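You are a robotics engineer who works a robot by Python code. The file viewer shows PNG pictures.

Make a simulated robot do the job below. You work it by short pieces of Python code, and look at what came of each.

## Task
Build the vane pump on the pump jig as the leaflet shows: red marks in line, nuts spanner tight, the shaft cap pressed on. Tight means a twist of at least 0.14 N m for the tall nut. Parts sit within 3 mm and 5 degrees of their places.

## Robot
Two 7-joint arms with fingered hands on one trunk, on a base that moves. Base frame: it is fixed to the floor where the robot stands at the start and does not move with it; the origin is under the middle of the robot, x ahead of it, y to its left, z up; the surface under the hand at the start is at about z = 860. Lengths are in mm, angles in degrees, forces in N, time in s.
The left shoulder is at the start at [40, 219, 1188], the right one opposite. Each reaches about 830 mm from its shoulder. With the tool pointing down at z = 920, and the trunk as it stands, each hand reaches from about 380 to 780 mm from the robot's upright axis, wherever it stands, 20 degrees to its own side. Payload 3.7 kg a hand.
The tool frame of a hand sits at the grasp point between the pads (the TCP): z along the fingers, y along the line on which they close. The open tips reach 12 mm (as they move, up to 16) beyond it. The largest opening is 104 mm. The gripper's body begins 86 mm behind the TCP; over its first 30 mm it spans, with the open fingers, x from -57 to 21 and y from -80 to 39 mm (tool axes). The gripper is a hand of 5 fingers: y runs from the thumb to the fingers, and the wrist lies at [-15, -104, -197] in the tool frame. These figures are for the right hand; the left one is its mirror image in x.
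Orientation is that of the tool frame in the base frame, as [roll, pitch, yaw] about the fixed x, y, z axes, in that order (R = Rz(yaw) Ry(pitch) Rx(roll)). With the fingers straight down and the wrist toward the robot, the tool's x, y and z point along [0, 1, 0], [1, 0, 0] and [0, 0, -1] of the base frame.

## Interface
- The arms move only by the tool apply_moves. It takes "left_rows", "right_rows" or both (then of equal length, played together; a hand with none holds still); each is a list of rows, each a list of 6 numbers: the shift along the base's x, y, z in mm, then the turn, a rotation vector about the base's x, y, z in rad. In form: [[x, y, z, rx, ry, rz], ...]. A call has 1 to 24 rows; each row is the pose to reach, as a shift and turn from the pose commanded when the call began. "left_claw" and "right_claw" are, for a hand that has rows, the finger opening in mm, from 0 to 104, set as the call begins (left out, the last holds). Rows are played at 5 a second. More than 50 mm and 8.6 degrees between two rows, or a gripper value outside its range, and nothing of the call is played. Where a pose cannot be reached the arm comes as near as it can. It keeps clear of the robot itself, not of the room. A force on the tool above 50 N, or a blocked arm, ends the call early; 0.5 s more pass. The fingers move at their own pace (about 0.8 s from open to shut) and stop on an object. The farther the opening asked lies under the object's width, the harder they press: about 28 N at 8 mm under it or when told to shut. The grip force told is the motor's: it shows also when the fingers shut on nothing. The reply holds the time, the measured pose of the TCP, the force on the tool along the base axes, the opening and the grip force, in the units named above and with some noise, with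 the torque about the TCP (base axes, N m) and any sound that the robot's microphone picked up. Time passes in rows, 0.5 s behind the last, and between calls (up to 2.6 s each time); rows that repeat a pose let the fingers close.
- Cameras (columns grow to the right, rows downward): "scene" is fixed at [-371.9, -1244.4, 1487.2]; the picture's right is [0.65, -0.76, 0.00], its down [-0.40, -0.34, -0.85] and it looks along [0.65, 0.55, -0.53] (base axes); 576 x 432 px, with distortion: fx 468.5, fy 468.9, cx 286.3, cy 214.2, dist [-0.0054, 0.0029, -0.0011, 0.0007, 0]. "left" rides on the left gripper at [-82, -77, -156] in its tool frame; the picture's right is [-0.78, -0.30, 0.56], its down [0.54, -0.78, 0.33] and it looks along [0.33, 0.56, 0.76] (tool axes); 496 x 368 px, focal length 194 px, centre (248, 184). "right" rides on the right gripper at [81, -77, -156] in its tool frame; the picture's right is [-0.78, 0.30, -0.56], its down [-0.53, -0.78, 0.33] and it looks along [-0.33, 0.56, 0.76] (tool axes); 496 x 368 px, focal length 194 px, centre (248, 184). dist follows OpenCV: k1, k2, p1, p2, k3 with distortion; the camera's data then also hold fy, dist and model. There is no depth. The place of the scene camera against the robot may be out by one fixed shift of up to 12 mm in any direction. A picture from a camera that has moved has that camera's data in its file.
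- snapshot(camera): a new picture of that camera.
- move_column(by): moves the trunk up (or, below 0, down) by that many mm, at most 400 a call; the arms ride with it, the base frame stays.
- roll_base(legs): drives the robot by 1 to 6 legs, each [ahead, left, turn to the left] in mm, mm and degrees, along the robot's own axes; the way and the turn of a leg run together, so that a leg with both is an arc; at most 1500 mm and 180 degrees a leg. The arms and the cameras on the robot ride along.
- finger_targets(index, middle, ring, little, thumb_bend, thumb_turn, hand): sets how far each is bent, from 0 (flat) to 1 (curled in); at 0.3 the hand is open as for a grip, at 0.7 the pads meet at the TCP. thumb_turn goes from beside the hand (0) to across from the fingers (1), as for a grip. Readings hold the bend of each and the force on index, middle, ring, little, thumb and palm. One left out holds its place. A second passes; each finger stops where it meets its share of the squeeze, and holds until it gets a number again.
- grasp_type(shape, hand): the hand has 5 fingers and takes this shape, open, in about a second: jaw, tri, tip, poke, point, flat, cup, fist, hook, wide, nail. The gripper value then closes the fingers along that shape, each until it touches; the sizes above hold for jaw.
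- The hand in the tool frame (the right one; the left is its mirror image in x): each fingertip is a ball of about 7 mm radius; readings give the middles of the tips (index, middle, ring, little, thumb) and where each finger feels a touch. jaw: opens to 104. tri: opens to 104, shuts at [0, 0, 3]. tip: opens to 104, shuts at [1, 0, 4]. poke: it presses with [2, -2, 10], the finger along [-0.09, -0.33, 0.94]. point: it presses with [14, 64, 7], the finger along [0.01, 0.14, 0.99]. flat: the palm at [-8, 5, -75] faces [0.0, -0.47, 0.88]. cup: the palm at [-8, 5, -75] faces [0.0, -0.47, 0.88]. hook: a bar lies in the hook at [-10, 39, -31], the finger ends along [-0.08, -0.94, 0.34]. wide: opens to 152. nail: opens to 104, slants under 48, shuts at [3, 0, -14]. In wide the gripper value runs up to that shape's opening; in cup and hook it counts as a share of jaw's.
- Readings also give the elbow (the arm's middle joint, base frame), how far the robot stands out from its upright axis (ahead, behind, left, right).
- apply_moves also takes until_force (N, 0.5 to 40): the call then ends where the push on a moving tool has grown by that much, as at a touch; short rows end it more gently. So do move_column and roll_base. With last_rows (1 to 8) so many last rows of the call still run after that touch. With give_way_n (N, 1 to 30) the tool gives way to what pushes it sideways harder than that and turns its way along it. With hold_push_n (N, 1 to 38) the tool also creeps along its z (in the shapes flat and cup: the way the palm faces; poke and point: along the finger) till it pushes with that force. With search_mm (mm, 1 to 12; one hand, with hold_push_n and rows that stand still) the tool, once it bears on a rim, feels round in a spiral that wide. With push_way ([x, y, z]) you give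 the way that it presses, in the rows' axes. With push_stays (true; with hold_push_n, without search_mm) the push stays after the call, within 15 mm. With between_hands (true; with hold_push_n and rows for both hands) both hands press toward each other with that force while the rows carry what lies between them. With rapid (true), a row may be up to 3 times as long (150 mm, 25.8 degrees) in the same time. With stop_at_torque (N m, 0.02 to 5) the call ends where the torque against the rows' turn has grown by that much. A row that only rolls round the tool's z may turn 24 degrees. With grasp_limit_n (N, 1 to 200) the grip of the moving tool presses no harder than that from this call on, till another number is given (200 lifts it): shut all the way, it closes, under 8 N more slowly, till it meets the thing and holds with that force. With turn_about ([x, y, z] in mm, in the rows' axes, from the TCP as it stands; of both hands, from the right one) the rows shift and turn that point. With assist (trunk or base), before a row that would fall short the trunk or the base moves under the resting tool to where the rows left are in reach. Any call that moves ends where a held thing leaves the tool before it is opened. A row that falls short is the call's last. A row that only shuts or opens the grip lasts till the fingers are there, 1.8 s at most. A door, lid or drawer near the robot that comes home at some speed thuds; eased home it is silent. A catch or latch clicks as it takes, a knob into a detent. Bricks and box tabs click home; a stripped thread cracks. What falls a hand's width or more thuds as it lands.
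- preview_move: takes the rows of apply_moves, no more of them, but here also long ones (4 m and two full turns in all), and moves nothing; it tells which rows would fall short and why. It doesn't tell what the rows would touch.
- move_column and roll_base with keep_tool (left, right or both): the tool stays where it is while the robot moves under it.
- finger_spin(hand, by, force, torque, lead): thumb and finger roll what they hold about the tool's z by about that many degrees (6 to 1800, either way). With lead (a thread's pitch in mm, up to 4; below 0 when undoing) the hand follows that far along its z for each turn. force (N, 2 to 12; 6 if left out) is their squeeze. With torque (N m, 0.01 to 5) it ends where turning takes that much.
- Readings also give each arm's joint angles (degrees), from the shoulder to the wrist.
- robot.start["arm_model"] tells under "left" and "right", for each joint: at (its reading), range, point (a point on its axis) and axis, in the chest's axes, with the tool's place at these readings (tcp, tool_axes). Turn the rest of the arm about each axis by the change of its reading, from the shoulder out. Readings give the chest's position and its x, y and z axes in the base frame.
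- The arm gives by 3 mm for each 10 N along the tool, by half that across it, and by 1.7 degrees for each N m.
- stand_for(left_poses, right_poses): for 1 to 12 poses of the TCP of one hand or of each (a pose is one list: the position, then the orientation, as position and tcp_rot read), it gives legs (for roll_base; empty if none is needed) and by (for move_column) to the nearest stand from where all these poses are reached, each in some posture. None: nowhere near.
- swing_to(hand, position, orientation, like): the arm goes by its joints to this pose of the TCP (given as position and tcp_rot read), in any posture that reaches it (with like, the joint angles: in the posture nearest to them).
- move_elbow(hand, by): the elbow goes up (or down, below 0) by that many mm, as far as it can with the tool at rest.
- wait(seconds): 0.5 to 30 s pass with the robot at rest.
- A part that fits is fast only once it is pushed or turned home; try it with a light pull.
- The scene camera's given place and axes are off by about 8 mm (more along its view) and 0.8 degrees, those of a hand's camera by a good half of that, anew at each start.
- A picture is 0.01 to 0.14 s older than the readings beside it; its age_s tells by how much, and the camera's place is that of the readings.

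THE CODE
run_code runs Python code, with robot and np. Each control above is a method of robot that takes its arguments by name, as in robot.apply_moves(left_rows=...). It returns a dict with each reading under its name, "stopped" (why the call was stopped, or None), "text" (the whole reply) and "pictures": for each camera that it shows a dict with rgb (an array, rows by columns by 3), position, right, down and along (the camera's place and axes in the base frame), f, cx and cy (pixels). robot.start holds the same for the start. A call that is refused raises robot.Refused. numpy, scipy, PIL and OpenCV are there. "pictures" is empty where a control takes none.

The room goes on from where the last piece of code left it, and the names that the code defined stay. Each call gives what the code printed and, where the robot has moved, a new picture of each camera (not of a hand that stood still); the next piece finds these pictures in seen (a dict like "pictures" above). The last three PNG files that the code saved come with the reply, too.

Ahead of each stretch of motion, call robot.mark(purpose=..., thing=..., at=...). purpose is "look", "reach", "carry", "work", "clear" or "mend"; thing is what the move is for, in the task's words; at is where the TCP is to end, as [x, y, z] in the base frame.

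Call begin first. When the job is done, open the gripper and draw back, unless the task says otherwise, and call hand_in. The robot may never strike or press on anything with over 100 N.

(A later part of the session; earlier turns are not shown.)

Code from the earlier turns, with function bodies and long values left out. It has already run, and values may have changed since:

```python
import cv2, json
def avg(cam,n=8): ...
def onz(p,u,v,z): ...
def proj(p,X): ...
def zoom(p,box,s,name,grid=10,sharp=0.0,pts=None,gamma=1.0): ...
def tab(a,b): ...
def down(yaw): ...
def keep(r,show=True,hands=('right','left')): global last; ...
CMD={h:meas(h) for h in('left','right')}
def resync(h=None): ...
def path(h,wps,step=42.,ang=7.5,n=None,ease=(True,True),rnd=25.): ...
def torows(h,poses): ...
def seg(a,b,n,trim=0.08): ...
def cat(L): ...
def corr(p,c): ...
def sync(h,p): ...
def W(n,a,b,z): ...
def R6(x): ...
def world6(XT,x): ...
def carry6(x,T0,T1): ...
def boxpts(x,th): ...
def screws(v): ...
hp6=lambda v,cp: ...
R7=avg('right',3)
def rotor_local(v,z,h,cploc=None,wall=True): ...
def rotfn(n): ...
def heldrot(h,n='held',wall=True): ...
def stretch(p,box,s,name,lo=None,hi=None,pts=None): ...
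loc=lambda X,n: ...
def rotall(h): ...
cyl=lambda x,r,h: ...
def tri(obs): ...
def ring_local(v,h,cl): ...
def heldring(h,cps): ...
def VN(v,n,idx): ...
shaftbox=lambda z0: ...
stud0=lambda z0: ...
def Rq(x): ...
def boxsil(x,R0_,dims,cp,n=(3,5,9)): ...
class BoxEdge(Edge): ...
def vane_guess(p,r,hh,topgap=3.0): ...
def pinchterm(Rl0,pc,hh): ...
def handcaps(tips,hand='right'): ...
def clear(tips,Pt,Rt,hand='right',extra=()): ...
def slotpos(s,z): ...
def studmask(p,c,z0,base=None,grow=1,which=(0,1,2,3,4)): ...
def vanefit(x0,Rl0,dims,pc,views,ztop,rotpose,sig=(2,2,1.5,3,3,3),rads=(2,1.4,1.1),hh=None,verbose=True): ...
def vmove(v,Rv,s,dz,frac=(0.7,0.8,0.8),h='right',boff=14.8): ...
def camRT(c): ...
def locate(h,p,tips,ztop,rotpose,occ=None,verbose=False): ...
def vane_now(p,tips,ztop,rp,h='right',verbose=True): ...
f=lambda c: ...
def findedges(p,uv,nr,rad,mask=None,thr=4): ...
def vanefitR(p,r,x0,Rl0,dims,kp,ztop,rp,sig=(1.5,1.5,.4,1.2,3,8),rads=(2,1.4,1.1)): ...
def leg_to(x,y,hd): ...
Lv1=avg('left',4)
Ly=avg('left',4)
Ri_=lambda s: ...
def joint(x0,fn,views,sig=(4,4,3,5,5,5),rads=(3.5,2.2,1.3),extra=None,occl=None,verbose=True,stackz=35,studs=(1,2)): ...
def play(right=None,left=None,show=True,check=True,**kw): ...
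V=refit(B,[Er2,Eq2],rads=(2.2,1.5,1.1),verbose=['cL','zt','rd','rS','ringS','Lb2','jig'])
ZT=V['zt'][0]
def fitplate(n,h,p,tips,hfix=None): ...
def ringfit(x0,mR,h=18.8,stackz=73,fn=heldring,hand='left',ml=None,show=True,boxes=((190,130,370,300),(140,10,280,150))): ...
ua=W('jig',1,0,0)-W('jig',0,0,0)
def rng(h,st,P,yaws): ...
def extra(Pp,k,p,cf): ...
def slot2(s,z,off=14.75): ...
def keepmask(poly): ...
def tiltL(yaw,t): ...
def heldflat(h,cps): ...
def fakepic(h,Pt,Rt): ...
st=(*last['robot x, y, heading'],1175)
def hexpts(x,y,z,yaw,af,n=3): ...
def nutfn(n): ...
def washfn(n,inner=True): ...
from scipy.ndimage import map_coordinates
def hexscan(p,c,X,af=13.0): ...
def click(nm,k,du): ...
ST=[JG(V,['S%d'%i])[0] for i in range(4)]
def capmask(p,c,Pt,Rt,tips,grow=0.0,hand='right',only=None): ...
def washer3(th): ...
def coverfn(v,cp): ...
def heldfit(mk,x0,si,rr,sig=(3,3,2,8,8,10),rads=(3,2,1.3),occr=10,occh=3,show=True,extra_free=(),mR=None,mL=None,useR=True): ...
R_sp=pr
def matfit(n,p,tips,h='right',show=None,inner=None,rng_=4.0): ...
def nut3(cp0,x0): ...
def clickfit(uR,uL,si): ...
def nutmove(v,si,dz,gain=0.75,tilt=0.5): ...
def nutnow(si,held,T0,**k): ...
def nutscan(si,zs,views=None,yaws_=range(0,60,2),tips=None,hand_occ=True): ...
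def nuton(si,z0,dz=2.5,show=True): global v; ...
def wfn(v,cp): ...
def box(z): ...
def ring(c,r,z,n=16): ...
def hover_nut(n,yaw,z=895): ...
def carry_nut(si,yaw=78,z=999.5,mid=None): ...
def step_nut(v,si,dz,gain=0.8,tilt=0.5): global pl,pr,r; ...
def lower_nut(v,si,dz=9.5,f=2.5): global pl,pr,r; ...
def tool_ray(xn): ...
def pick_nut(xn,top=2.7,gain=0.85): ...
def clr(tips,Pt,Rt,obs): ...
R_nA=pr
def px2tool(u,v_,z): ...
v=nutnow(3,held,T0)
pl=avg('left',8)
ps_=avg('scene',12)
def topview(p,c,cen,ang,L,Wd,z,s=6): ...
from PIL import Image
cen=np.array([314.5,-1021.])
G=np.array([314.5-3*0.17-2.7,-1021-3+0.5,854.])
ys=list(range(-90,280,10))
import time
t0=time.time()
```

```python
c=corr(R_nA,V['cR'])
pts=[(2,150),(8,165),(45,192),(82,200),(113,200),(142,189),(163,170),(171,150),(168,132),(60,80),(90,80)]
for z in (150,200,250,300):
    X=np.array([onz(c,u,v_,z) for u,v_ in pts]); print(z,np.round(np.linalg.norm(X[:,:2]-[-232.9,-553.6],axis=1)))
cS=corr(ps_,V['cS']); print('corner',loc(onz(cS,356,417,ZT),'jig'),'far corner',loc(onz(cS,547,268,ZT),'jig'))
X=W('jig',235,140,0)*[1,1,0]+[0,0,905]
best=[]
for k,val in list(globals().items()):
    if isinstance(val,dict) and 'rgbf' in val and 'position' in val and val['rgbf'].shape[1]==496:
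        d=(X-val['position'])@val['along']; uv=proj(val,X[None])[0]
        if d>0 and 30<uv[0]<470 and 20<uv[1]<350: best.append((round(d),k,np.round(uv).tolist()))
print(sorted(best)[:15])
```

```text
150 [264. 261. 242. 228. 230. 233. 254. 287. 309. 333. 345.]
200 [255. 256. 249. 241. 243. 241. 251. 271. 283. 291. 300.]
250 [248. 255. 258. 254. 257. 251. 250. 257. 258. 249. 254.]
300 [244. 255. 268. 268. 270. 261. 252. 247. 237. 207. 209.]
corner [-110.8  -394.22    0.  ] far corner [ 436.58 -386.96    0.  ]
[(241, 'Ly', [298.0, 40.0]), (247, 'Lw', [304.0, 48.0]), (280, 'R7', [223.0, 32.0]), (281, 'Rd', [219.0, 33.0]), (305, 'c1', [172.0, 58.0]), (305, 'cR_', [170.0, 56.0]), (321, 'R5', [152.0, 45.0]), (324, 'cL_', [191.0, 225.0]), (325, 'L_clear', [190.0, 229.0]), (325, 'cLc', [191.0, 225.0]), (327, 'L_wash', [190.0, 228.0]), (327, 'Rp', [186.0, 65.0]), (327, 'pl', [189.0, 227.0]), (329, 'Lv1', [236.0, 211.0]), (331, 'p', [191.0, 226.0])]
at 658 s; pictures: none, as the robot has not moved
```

```python
zoom(Ly,(230,0,380,100),7,'a.png',sharp=0.5)
zoom(R7,(170,0,290,80),8,'b.png',sharp=0.5)
NA=[(-19.03,41.07),(-19.03,-41.07),(19.03,-41.07),(19.03,41.07)]
free={0:(25,235),1:(125,335),2:(205,415),3:(305,515)}
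def windows(h,stn,sgn,Lg=70,z=968,mg=8):
    out={}
    for i,(a,b) in enumerate(NA):
        ok=[]
        for th in range(free[i][0],free[i][1]+1,10):
            P=W('jig',a+Lg*np.cos(np.radians(th)),b+Lg*np.sin(np.radians(th)),0)*[1,1,0]+[0,0,z]
            m=rng(h,stn,P,[(th-12+sgn+90)%360-90])[0]
            if m>=mg: ok.append(th)
        seg_=[]; 
        for t in ok:
            if seg_ and t-seg_[-1][1]==10: seg_[-1][1]=t
            else: seg_.append([t,t])
        out[i]=seg_
    return out
for a,b,hd in [(-345,-100,-40),(-345,-150,-30),(-360,-200,-25),(-375,-230,-20),(-400,-260,-20),(-345,-100,-30)]:
    x,y=tab(a,b)[:2]; stn=(x,y,hd,1175)
    print(a,b,hd,'pick',rng('left',stn,G,[77.5]),windows('left',stn,0))
print('right now',windows('right',st,0))
```

```text
-345 -100 -40 pick [25] {0: [[235, 235]], 1: [[195, 335]], 2: [[205, 375]], 3: [[305, 385]]}
-345 -150 -30 pick [27] {0: [[25, 25], [225, 235]], 1: [[195, 335]], 2: [[205, 395]], 3: [[305, 405]]}
-360 -200 -25 pick [31] {0: [[25, 55], [235, 235]], 1: [[205, 335]], 2: [[215, 405]], 3: [[305, 425]]}
-375 -230 -20 pick [34] {0: [[25, 65]], 1: [[205, 335]], 2: [[255, 415]], 3: [[305, 445]]}
-400 -260 -20 pick [37] {0: [[25, 85]], 1: [[255, 335]], 2: [[275, 415]], 3: [[305, 465]]}
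-345 -100 -30 pick [24] {0: [[215, 235]], 1: [[185, 335]], 2: [[205, 385]], 3: [[305, 395]]}
right now {0: [[25, 235]], 1: [[125, 255]], 2: [[205, 245], [365, 415]], 3: [[385, 515]]}
at 658 s; pictures: a.png, b.png
```

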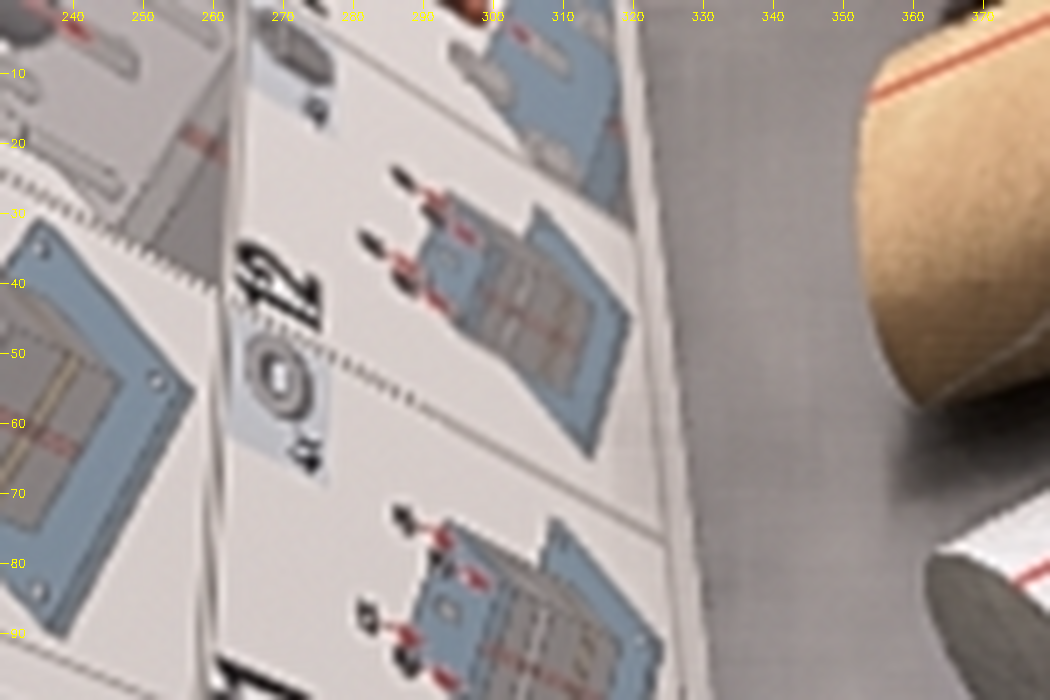

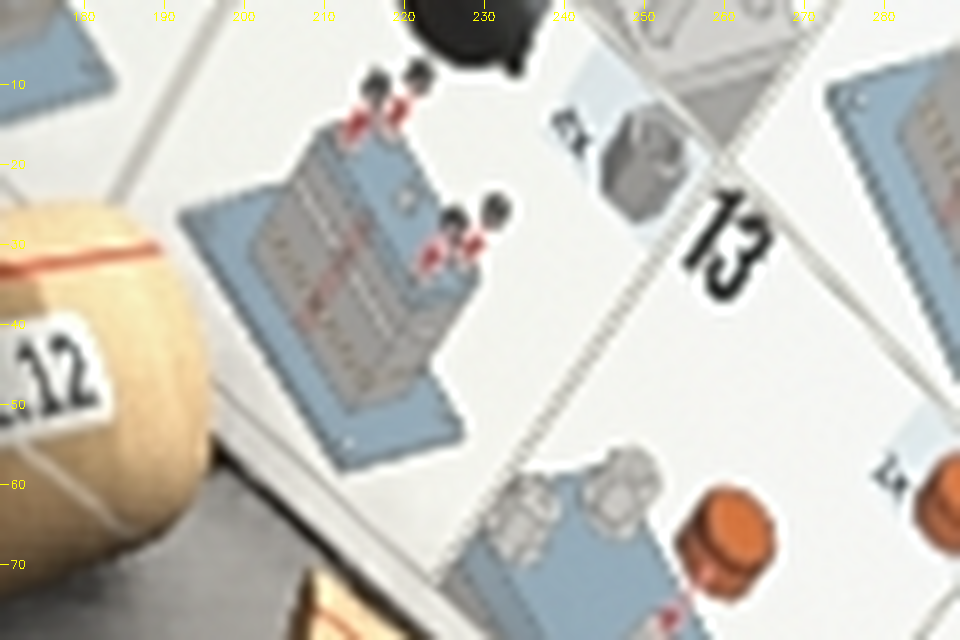

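```python
for a,b,hd in [(-420,-260,-20),(-440,-260,-25),(-420,-300,-12),(-440,-300,-15),(-460,-300,-20),(-400,-260,-12),(-430,-350,-12),(-440,-220,-30)]:
    x,y=tab(a,b)[:2]; 
    for cz in (1175,1228):
        stn=(x,y,hd,cz)
        print(a,b,hd,cz,'pick',rng('left',stn,G,[77.5]),'leg',round(np.hypot(a+90,max(0,b+334))),windows('left',stn,0))
```

```text
-420 -260 -20 1175 pick [36] leg 338 {0: [[25, 95]], 1: [[265, 335]], 2: [[285, 415]], 3: [[305, 475]]}
-420 -260 -20 1228 pick [34] leg 338 {0: [[25, 95]], 1: [[195, 335]], 2: [[265, 415]], 3: [[305, 475]]}
-440 -260 -25 1175 pick [41] leg 358 {0: [[25, 95]], 1: [[275, 335]], 2: [[295, 415]], 3: [[305, 475]]}
-440 -260 -25 1228 pick [39] leg 358 {0: [[25, 95]], 1: [[235, 335]], 2: [[265, 415]], 3: [[305, 475]]}
-420 -300 -12 1175 pick [31] leg 332 {0: [[25, 115]], 1: [[285, 335]], 2: [[305, 415]], 3: [[325, 505]]}
-420 -300 -12 1228 pick [28] leg 332 {0: [[25, 125]], 1: [[255, 335]], 2: [[285, 415]], 3: [[315, 515]]}
-440 -300 -15 1175 pick [33] leg 352 {0: [[25, 125]], 1: [[295, 335]], 2: [[315, 415]], 3: [[325, 505]]}
-440 -300 -15 1228 pick [31] leg 352 {0: [[25, 125]], 1: [[265, 335]], 2: [[295, 415]], 3: [[315, 515]]}
-460 -300 -20 1175 pick [39] leg 372 {0: [[25, 125]], 1: [[295, 335]], 2: [[315, 415]], 3: [[335, 505]]}
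-460 -300 -20 1228 pick [36] leg 372 {0: [[25, 135]], 1: [[275, 335]], 2: [[295, 415]], 3: [[315, 515]]}
-400 -260 -12 1175 pick [26] leg 319 {0: [[25, 95]], 1: [[265, 335]], 2: [[295, 415]], 3: [[305, 475]]}
-400 -260 -12 1228 pick [24] leg 319 {0: [[25, 95]], 1: [[195, 335]], 2: [[205, 205], [265, 415]], 3: [[305, 485]]}
-430 -350 -12 1175 pick [38] leg 340 {0: [[25, 155]], 1: [[305, 335]], 2: [[325, 415]], 3: [[345, 515]]}
-430 -350 -12 1228 pick [35] leg 340 {0: [[25, 165]], 1: [[285, 335]], 2: [[305, 415]], 3: [[335, 515]]}
-440 -220 -30 1175 pick [39] leg 368 {0: [[25, 85]], 1: [[255, 335]], 2: [[275, 415]], 3: [[305, 455]]}
-440 -220 -30 1228 pick [40] leg 368 {0: [[25, 85]], 1: [[185, 335]], 2: [[245, 415]], 3: [[305, 455]]}
at 658 s; pictures: none, as the robot has not moved
```

```python
cx_=np.r_[tab(-445,-285)[:2],0]
def circ3(c,r,z,n=60): a=np.arange(n)*2*np.pi/n; return np.c_[c[0]+r*np.cos(a),c[1]+r*np.sin(a),np.full(n,z)]
Xf=np.r_[circ3(cx_,260,0),circ3(cx_,600,0,120)]
best=[]
for k,val in list(globals().items()):
    if isinstance(val,dict) and 'rgbf' in val and 'position' in val and val['rgbf'].shape[1]==496:
        Q=np.r_[circ3(cx_+[0,-400,0],200,0,20),circ3(cx_+[0,-500,0],150,1000,20)]
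        d=(Q-val['position'])@val['along']; uv=proj(val,Q); ok=(d>0)&(uv[:,0]>0)&(uv[:,0]<496)&(uv[:,1]>0)&(uv[:,1]<368)
        best.append((int(ok.sum()),k))
print(sorted(best,reverse=True)[:14])
ims=[]
for k in ['R_nA']+[k for _,k in sorted(best,reverse=True)[:5]]:
    val=globals()[k]; im=np.clip(val['rgbf'],0,255).astype(np.uint8).copy(); d=(Xf-val['position'])@val['along']; uv=proj(val,Xf[d>10])
    for u in uv:
        if np.abs(u).max()<2000: cv2.circle(im,(int(u[0]),int(u[1])),1,(255,0,0),-1)
    cv2.putText(im,k,(5,15),0,0.5,(255,255,0),1); ims.append(im)
Image.fromarray(np.vstack([np.hstack(ims[:3]),np.hstack(ims[3:6])])).save('a.png')
```

```text
[(23, 'Lv1'), (20, 'cjl'), (20, 'R_sp'), (20, 'Lr'), (20, 'Lq'), (20, 'Lp'), (20, 'Lo'), (20, 'Ln'), (20, 'Lk'), (20, 'Lj'), (20, 'Li'), (20, 'Le'), (20, 'L8'), (20, 'L7')]
at 658 s; pictures: a.png
```

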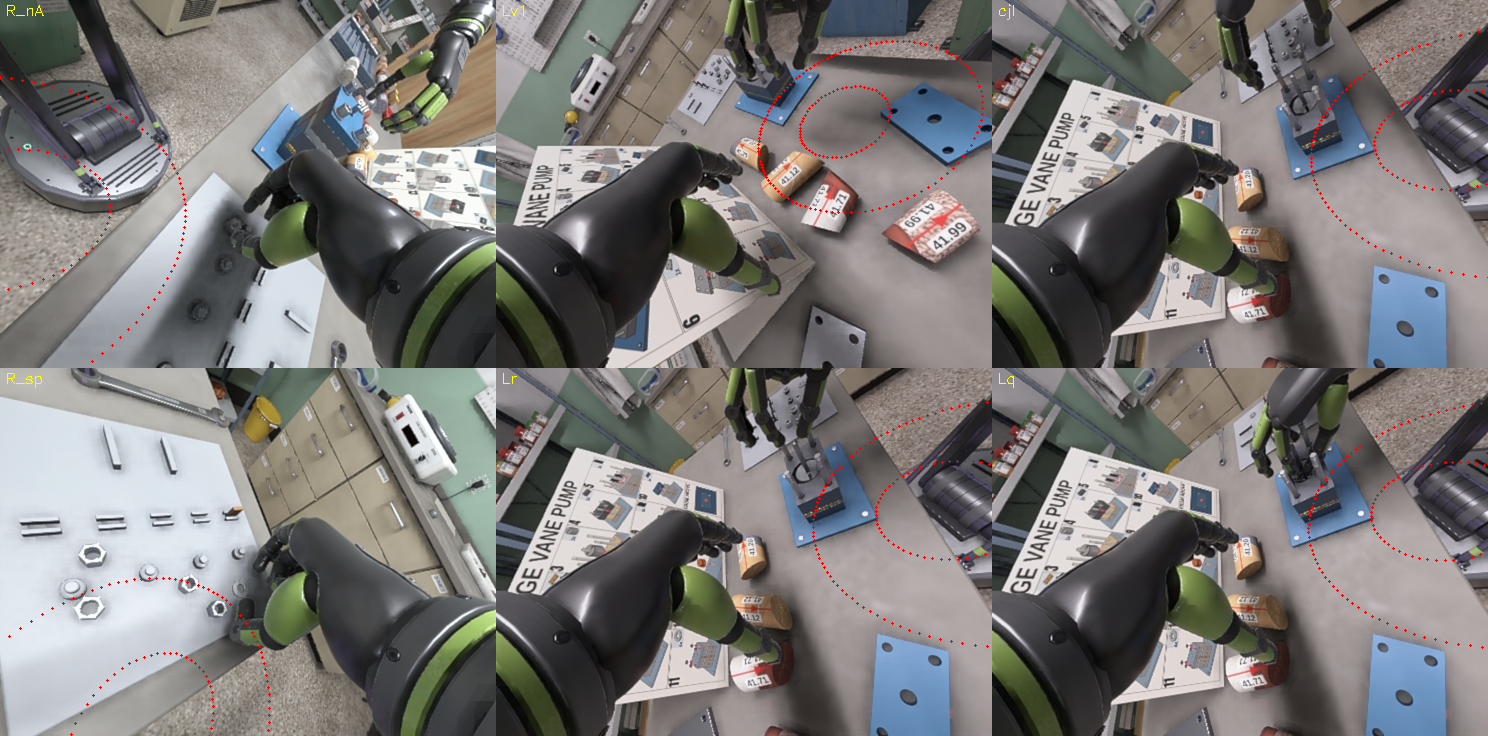

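```python
def drawfp(val,X,name,box,s):
    d=(X-val['position'])@val['along']; zoom(val,box,s,name,pts=proj(val,X[d>10]),gamma=0.7)
drawfp(Lv1,Xf,'a.png',(200,0,496,160),4)
drawfp(pl,Xf,'b.png',(250,0,496,220),4)
drawfp(R_sp,Xf,'c.png',(100,100,400,368),3)
```

```text
at 658 s; pictures: a.png, b.png, c.png
```

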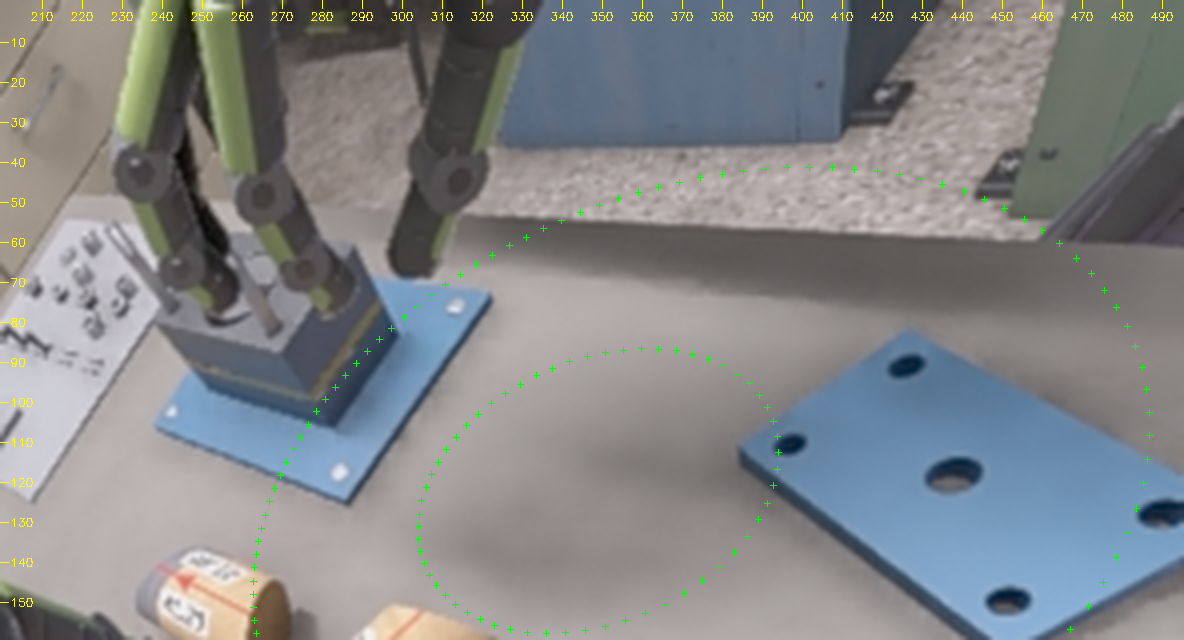

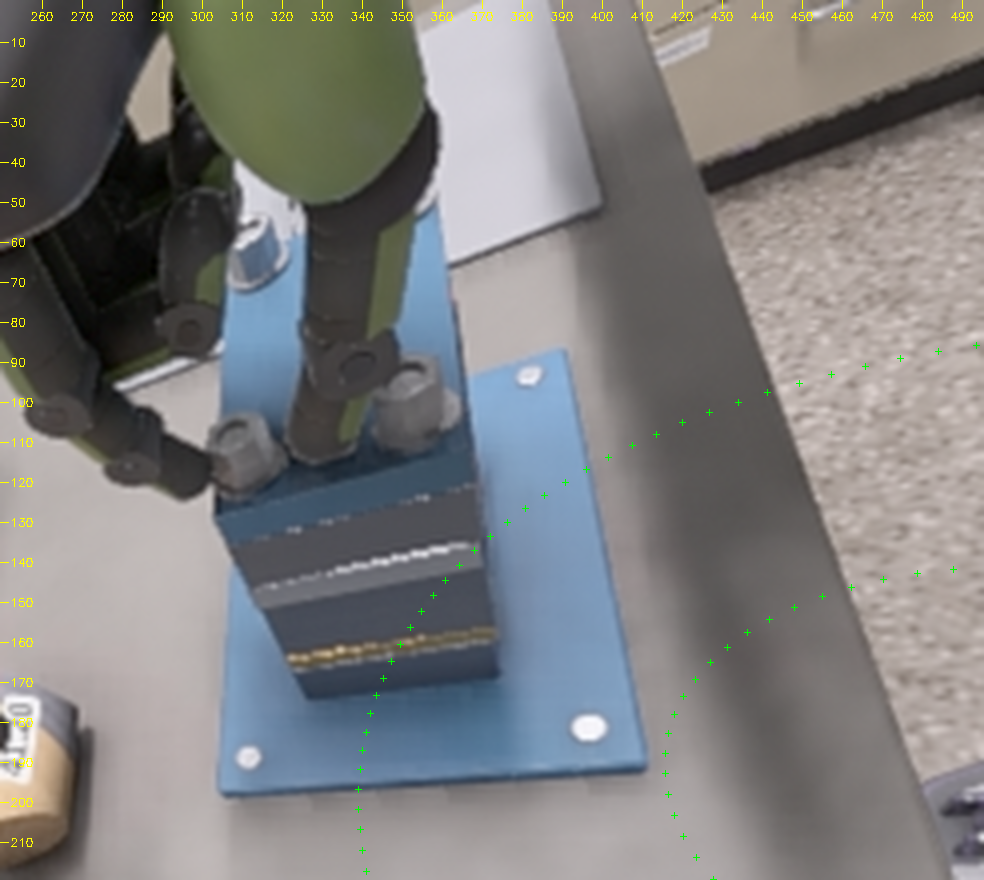

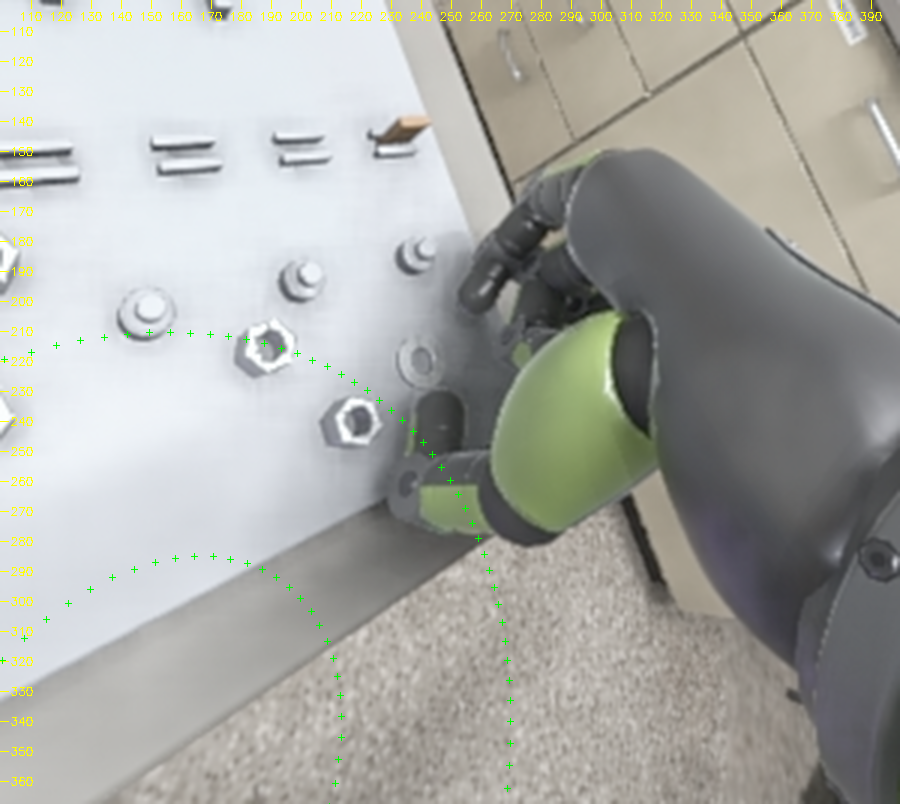

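```python
resync('right'); P0,R0=CMD['right']
Pk=np.r_[tab(-445+320,45-330)[:2],1100]
up=np.r_[P0[:2]+ua[:2]*1.5,1022]
ps=path('right',[(up,None),(up+(Pk-up)*0.25+[0,0,15],None),(Pk,down(78))],rnd=12,step=45)
for p_,R_ in ps: print(np.round(p_,1))
robot.mark(purpose='clear',thing='tall nut',at=[float(x) for x in Pk])
r=play(right=ps)
print(r['stands out'],r['right_elbow'])
pl=avg('left',12); L_nuts=pl
stretch(pl,(290,30,380,135),10,'a.png',lo=20,hi=255)
```

```text
[ 218.4 -636.2 1002. ]
[ 209.3 -650.4 1028.6]
[ 185.6 -684.4 1044.4]
[ 161.5 -718.9 1058.1]
[ 136.5 -754.8 1065.2]
[ 111.4 -790.8 1072.2]
[  86.4 -826.7 1079.3]
[  61.3 -862.6 1086.3]
[  36.2 -898.6 1093.3]
[  19.9 -921.9 1097.9]
[  12.4 -932.7 1100. ]
t 661.1 stopped: None
  right [11.9, -936.0, 1096.3] [180.0, 0.3, 78.5] F [-0.3, 0.1, -0.6] T [0.0, 0.0, 0.0] w 16.2 g 0.0 ff [0.1, 0.0, 0.0, 0.1, 0.0, 0.1]
  >> right joints allow a turn about the tool's z of: [120.0, -210.0]
[581.0, 342.0, 511.0, 605.0] [-308.8, -1079.8, 1170.7]
at 661 s; pictures: scene, right, a.png
```

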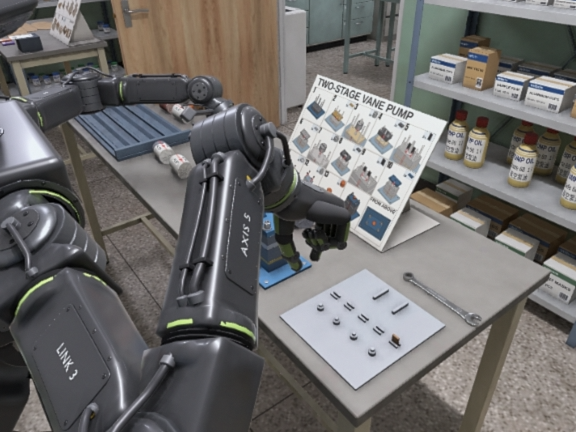

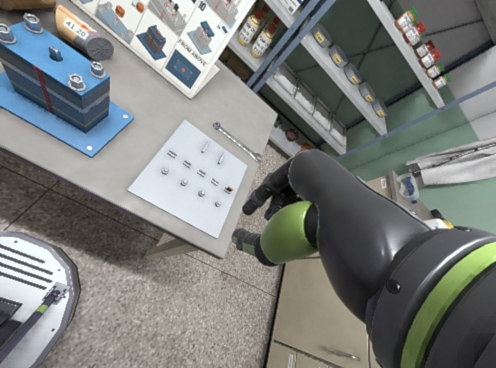

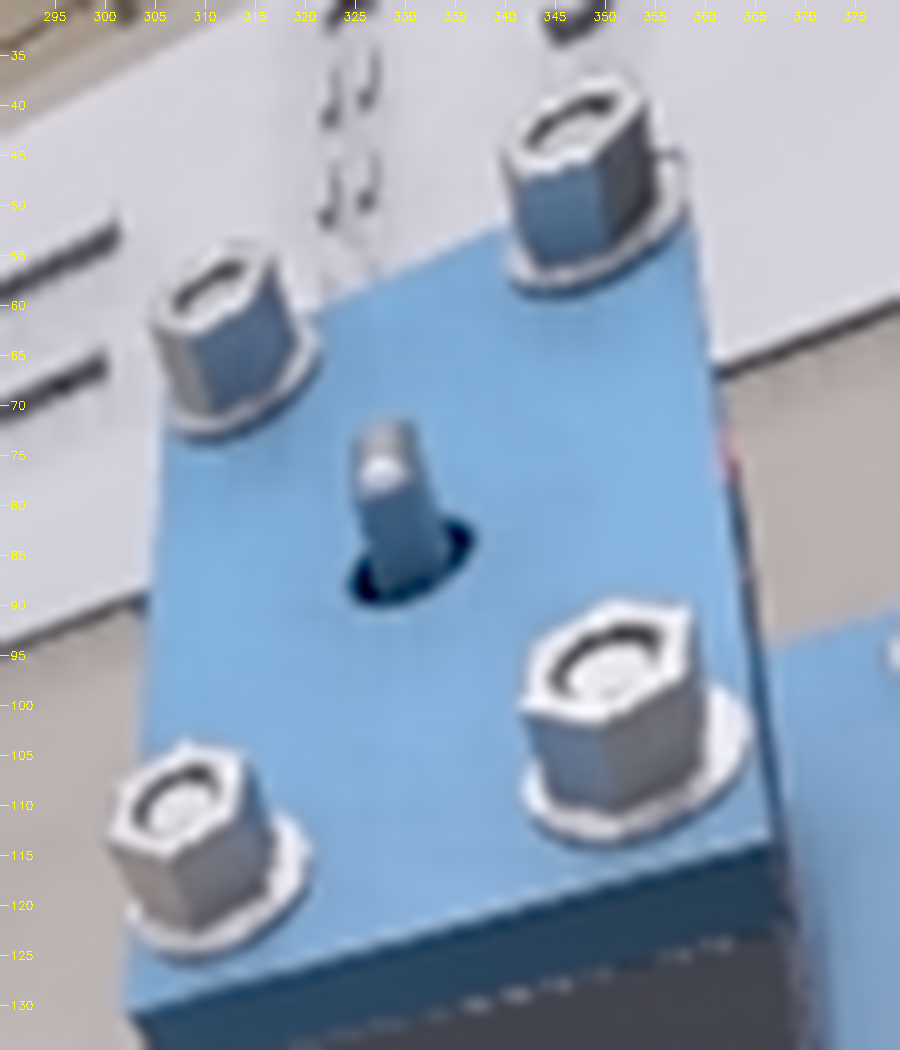

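```python
pr=avg('right',8); c=corr(pr,V['cR']); print('cabinet',[np.round(loc(onz(c,u,v_,0),'jig')) for u,v_ in [(280,264),(266,360)]])
def hexall(x,cp):
    cl=R6(x).T@(cp-x[:3]); az=np.degrees(np.arctan2(cl[1],cl[0])); vis=[np.cos(np.radians(60*i-az))>0.08 for i in range(6)]
    R_=13/np.sqrt(3); C=lambda k,z:(R_*np.cos(np.radians(60*k-30)),R_*np.sin(np.radians(60*k-30)),z); L=[]
    for i in range(6):
        L.append(seg(C(i,0),C(i+1,0),4,.18))
        if vis[i]: L.append(seg(C(i,-12),C(i+1,-12),4,.18))
        if vis[i] or vis[i-1]: L.append(seg(C(i,0),C(i,-12),7,.15))
    return world6(cat(L),x)
def escore(g,c,X,Tn,m=None,off=0.7):
    uv=proj(c,X); t=proj(c,X+0.2*Tn)-uv; t/=np.linalg.norm(t,axis=1)[:,None]+1e-9; n=np.c_[-t[:,1],t[:,0]]*off
    d=np.linalg.norm([map_coordinates(g[...,j],(uv+n)[:,::-1].T,order=1)-map_coordinates(g[...,j],(uv-n)[:,::-1].T,order=1) for j in range(3)],axis=0)
    ok=np.ones(len(uv),bool) if m is None else map_coordinates(m,uv[:,::-1].T,order=0)==0
    return (np.sqrt(d)*ok).sum()/max(ok.sum(),1)
def nutyaw(p,c,si,m=None,sh=(0,),show=False):
    g=cv2.GaussianBlur(p['rgbf'].astype(np.float32),(0,0),0.4); out=[]
    for yw in range(0,60,2):
        b=[]
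        for dx in sh:
            for dy in sh:
                x=np.r_[ST[si][:2]+[dx,dy],981,0,0,yw]; b.append((escore(g,c,*hexall(x,c['position']),m),yw,dx,dy))
        out.append(max(b))
    return max(out),[round(o[0],1) for o in out]
cL_=corr(pl,V['cL']+v['vw1']); NY={}; PT=[]
for i in range(4):
    b,prof=nutyaw(pl,cL_,i,sh=np.arange(-1.2,1.3,0.4)); print(i,b,prof); NY[i]=b[1]
    PT.append(hexall(np.r_[ST[i][:2]+b[2:],981,0,0,b[1]],cL_['position'])[0])
stretch(pl,(290,30,380,135),10,'a.png',lo=20,hi=255,pts=proj(cL_,np.vstack(PT)))
print('corner dirs (jig)',{i:(NY[i]+42)%60 for i in NY})
```

```text
cabinet [array([  251., -1295.,  -860.]), array([ -349., -1337.,  -860.])]
0 (np.float64(9.52859878540039), 44, np.float64(2.220446049250313e-16), np.float64(-1.2)) [np.float64(8.7), np.float64(8.5), np.float64(8.4), np.float64(8.2), np.float64(8.1), np.float64(8.0), np.float64(7.9), np.float64(7.9), np.float64(7.8), np.float64(7.9), np.float64(7.9), np.float64(7.9), np.float64(8.1), np.float64(8.2), np.float64(8.3), np.float64(8.4), np.float64(8.6), np.float64(8.8), np.float64(9.0), np.float64(9.2), np.float64(9.3), np.float64(9.5), np.float64(9.5), np.float64(9.5), np.float64(9.5), np.float64(9.3), np.float64(9.2), np.float64(9.1), np.float64(9.0), np.float64(8.8)]
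1 (np.float64(8.385854721069336), 46, np.float64(-0.3999999999999999), np.float64(0.8)) [np.float64(8.4), np.float64(8.3), np.float64(8.2), np.float64(8.1), np.float64(8.0), np.float64(7.9), np.float64(7.8), np.float64(7.6), np.float64(7.5), np.float64(7.4), np.float64(7.3), np.float64(7.3), np.float64(7.3), np.float64(7.3), np.float64(7.3), np.float64(7.3), np.float64(7.4), np.float64(7.5), np.float64(7.5), np.float64(7.7), np.float64(8.0), np.float64(8.2), np.float64(8.4), np.float64(8.4), np.float64(8.1), np.float64(8.1), np.float64(8.1), np.float64(8.1), np.float64(8.3), np.float64(8.4)]
2 (np.float64(7.830462455749512), 36, np.float64(0.40000000000000013), np.float64(2.220446049250313e-16)) [np.float64(7.2), np.float64(7.2), np.float64(7.3), np.float64(7.5), np.float64(7.5), np.float64(7.5), np.float64(7.4), np.float64(7.4), np.float64(7.3), np.float64(7.4), np.float64(7.4), np.float64(7.5), np.float64(7.5), np.float64(7.6), np.float64(7.7), np.float64(7.7), np.float64(7.8), np.float64(7.8), np.float64(7.8), np.float64(7.8), np.float64(7.7), np.float64(7.7), np.float64(7.6), np.float64(7.6), np.float64(7.5), np.float64(7.5), np.float64(7.5), np.float64(7.5), np.float64(7.1), np.float64(7.1)]
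3 (np.float64(8.761781692504883), 42, np.float64(2.220446049250313e-16), np.float64(-1.2)) [np.float64(8.2), np.float64(8.0), np.float64(7.9), np.float64(7.9), np.float64(7.9), np.float64(7.9), np.float64(7.8), np.float64(7.7), np.float64(7.7), np.float64(7.6), np.float64(7.7), np.float64(7.7), np.float64(7.8), np.float64(7.8), np.float64(7.9), np.float64(8.0), np.float64(8.2), np.float64(8.3), np.float64(8.5), np.float64(8.6), np.float64(8.7), np.float64(8.8), np.float64(8.7), np.float64(8.6), np.float64(8.5), np.float64(8.3), np.float64(8.2), np.float64(8.2), np.float64(8.2), np.float64(8.2)]
corner dirs (jig) {0: 26, 1: 28, 2: 18, 3: 24}
at 661 s; pictures: a.png
```

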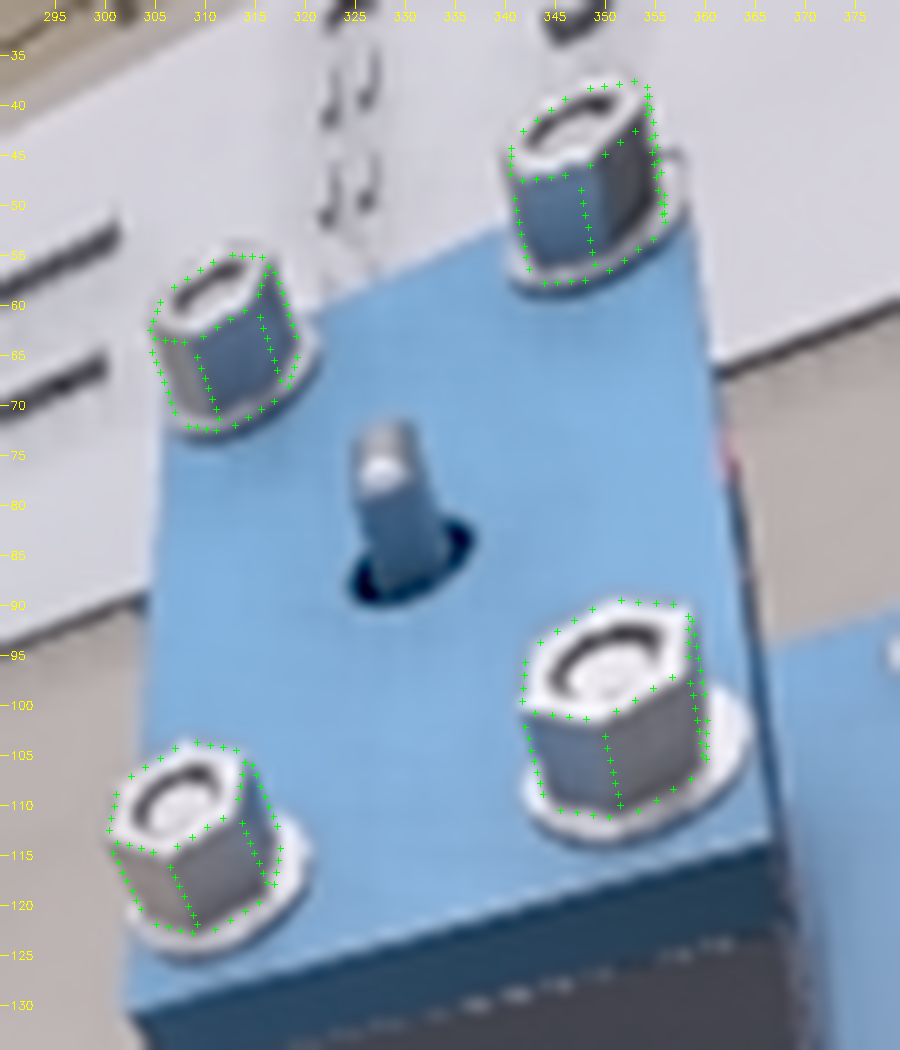

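```python
NY={0:45,1:54,2:36,3:42}
resync('left'); P0,R0=CMD['left']
Pn=np.array([295.,-552,1035])
ps=path('left',[(Pn,83)],ang=8)
print(len(ps))
tx,ty=tab(-440,-285)[:2]; print(leg_to(tx,ty,-18))
print(robot.preview_move(left_rows=torows('left',ps))['text'])
```

```text
11
[22.7, -319.1, -5.2]
every row is in reach
left fingertips at the last pose, as now bent (base frame): [[334.0, -562.0, 1032.0], [336.0, -545.0, 1032.0], [339.0, -528.0, 1035.0], [342.0, -514.0, 1048.0], [254.0, -546.0, 1032.0]]
at 661 s; pictures: scene
```

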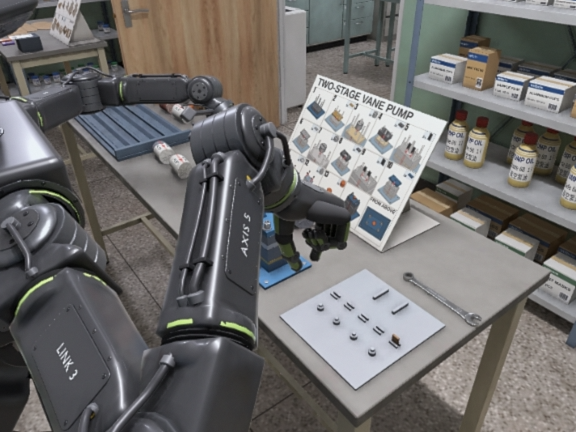

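```python
robot.mark(purpose='reach',thing='spanner',at=[float(x) for x in G])
r=play(left=ps)
r=keep(robot.grasp_type(shape='nail',hand='left'),hands=('left',))
pl=avg('left',12); L_top=pl; sync('left',pl)
c=corr(pl,V['cL']); u=proj(c,np.array([[192.7,-677.8,975]]))[0]; print(u)
zoom(pl,(u[0]-60,max(u[1]-60,0),u[0]+60,u[1]+60),8,'a.png')
```

```text
t 664.4 stopped: None
  left [295.2, -548.8, 1036.0] [179.8, 0.2, 82.8] F [-0.1, 0.1, -0.1] T [0.01, -0.01, 0.0] w 67.0 g 0.0 ff [0.0, 0.1, 0.1, 0.0, 0.1, 0.0]
  >> left joints allow a turn about the tool's z of: [190.0, -130.0]
t 665.3 stopped: None
  left [295.2, -548.7, 1036.0] [179.8, 0.2, 82.8] F [0.8, -0.2, -0.3] T [0.0, 0.01, -0.01] w 98.5 g 0.0 ff [0.1, 0.1, 0.1, 0.0, 0.0, 0.0]
sync left [ 293.04 -549.48 1035.25] [179.81   0.06  82.99]
[486.4 243.2]
at 665 s; pictures: scene, left, a.png
```

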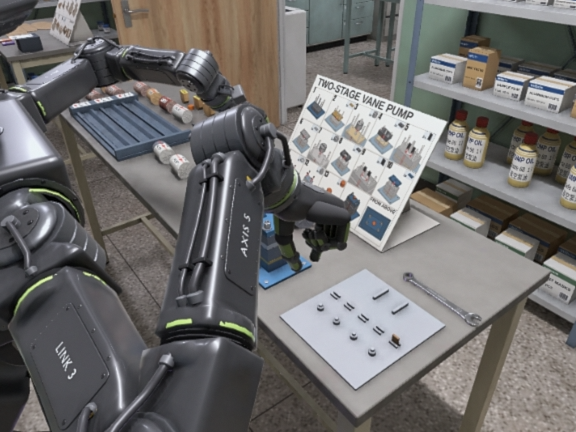

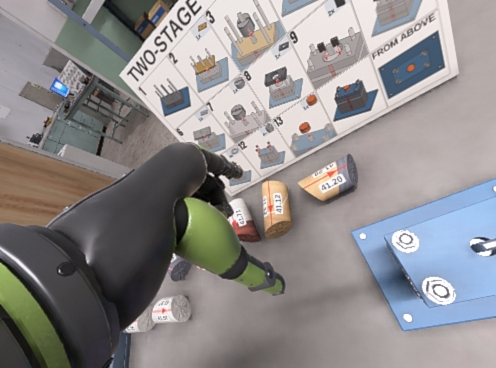

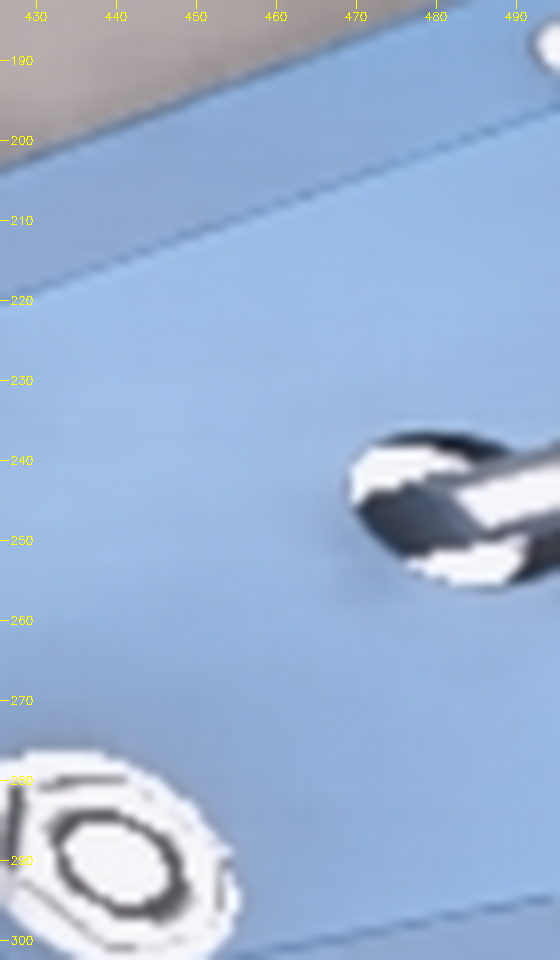

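```python
leg=leg_to(tx,ty,-18); print(leg)
r=keep(robot.roll_base(legs=[leg]))
print(r['robot x, y, heading'],r['chest position'],r['stands out']); resync()
st=(*r['robot x, y, heading'],r['chest position'][2])
pl=avg('left',12); L_sp0=pl; sync('left',pl)
c=corr(pl,V['cL']); print(proj(c,np.array([[328,-946,863.],[301,-1096,863.]])))
Image.fromarray(topview(pl,c,cen,80,95,25,866)).save('a.png')
```

```text
[22.7, -319.0, -5.2]
t 668.0 stopped: None
  right [-79.6, -1269.7, 1096.9] [180.0, 0.2, 73.6] F [0.7, 0.2, -0.5] T [0.02, 0.01, 0.0] w 16.2 g 0.1 ff [0.0, 0.1, 0.0, 0.0, 0.1, 0.1]
  left [231.1, -908.4, 1036.5] [179.7, 0.0, 78.3] F [0.3, -0.3, -0.6] T [0.0, -0.01, 0.01] w 98.5 g 0.1 ff [0.0, 0.1, 0.0, 0.0, 0.0, 0.1]
[-291.2, -859.0, -17.3] [-292.4, -864.2, 1166.7] [582.0, 341.0, 451.0, 606.0]
sync left [ 230.38 -905.46 1035.26] [179.78  -0.05  78.36]
[[292.74 181.56]
 [371.14 129.5 ]]
at 668 s; pictures: scene, right, left, a.png
```

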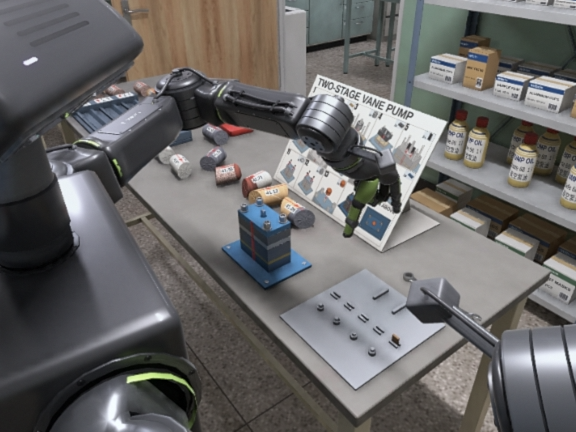

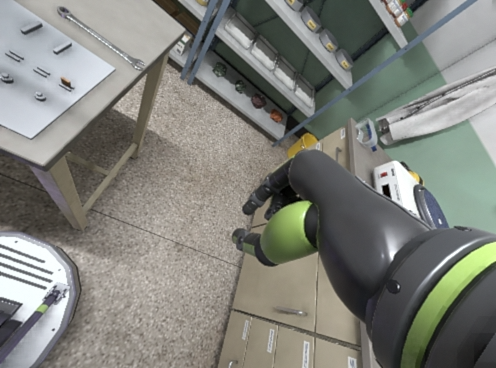

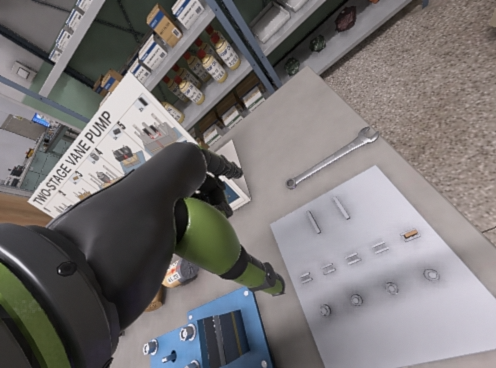

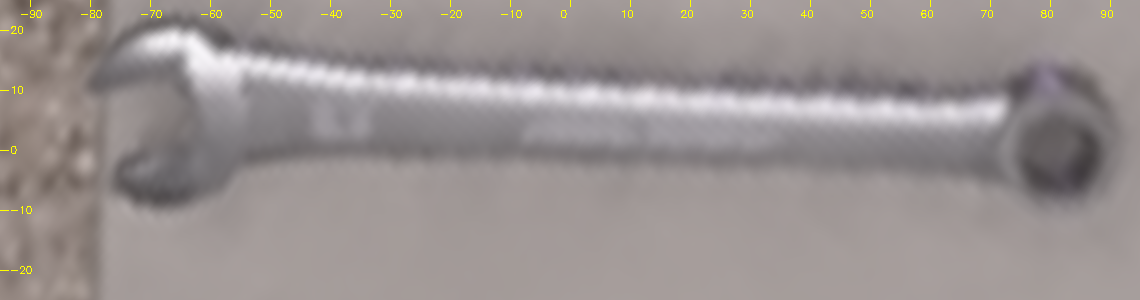

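```python
e1=np.array([np.cos(np.radians(80)),np.sin(np.radians(80)),0]); e2=np.array([-e1[1],e1[0],0])
G=np.r_[cen,0]-2*e1+3.3*e2; R=down(77.5); P=G+R@np.array([2.,0,0]); P[2]=878
resync('left')
ps=path('left',[(P+[0,0,30],77.5),(P,77.5)],rnd=15)
print(robot.preview_move(left_rows=torows('left',ps))['text'])
r=play(left=ps,left_claw=24)
pl=avg('left',12); L_sp1=pl; sync('left',pl); print(r['left_fingertips'],r['left_elbow'],r['left_joint angles'])
c=corr(pl,V['cL'])
Image.fromarray(topview(pl,c,cen,80,95,25,866)).save('a.png'); zoom(pl,(215,140,345,260),7,'b.png')
```

```text
every row is in reach
left fingertips at the last pose, as now bent (base frame): [[369.0, -1031.0, 875.0], [311.0, -1009.0, 924.0], [310.0, -992.0, 932.0], [312.0, -981.0, 938.0], [254.0, -1006.0, 875.0]]
t 669.9 stopped: None
  left [313.6, -1017.5, 877.5] [-179.9, -0.2, 77.8] F [0.4, 0.3, -0.6] T [0.01, 0.01, -0.01] w 23.4 g 0.1 ff [0.0, 0.1, 0.0, 0.0, 0.0, 0.0]
  >> left joints allow a turn about the tool's z of: [90.0, -60.0]
sync left [  312.38 -1017.81   876.3 ] [-179.93   -0.07   77.94]
[[-2.7, 15.7, -14.9], [9.1, -3.7, -48.6], [24.9, -7.1, -55.7], [36.2, -8.3, -62.9], [-1.7, -20.3, -17.1]] [124.2, -707.6, 1121.1] [82.0, 13.2, -94.9, 70.9, 49.1, -67.1, 73.7]
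at 670 s; pictures: scene, left, a.png, b.png
```

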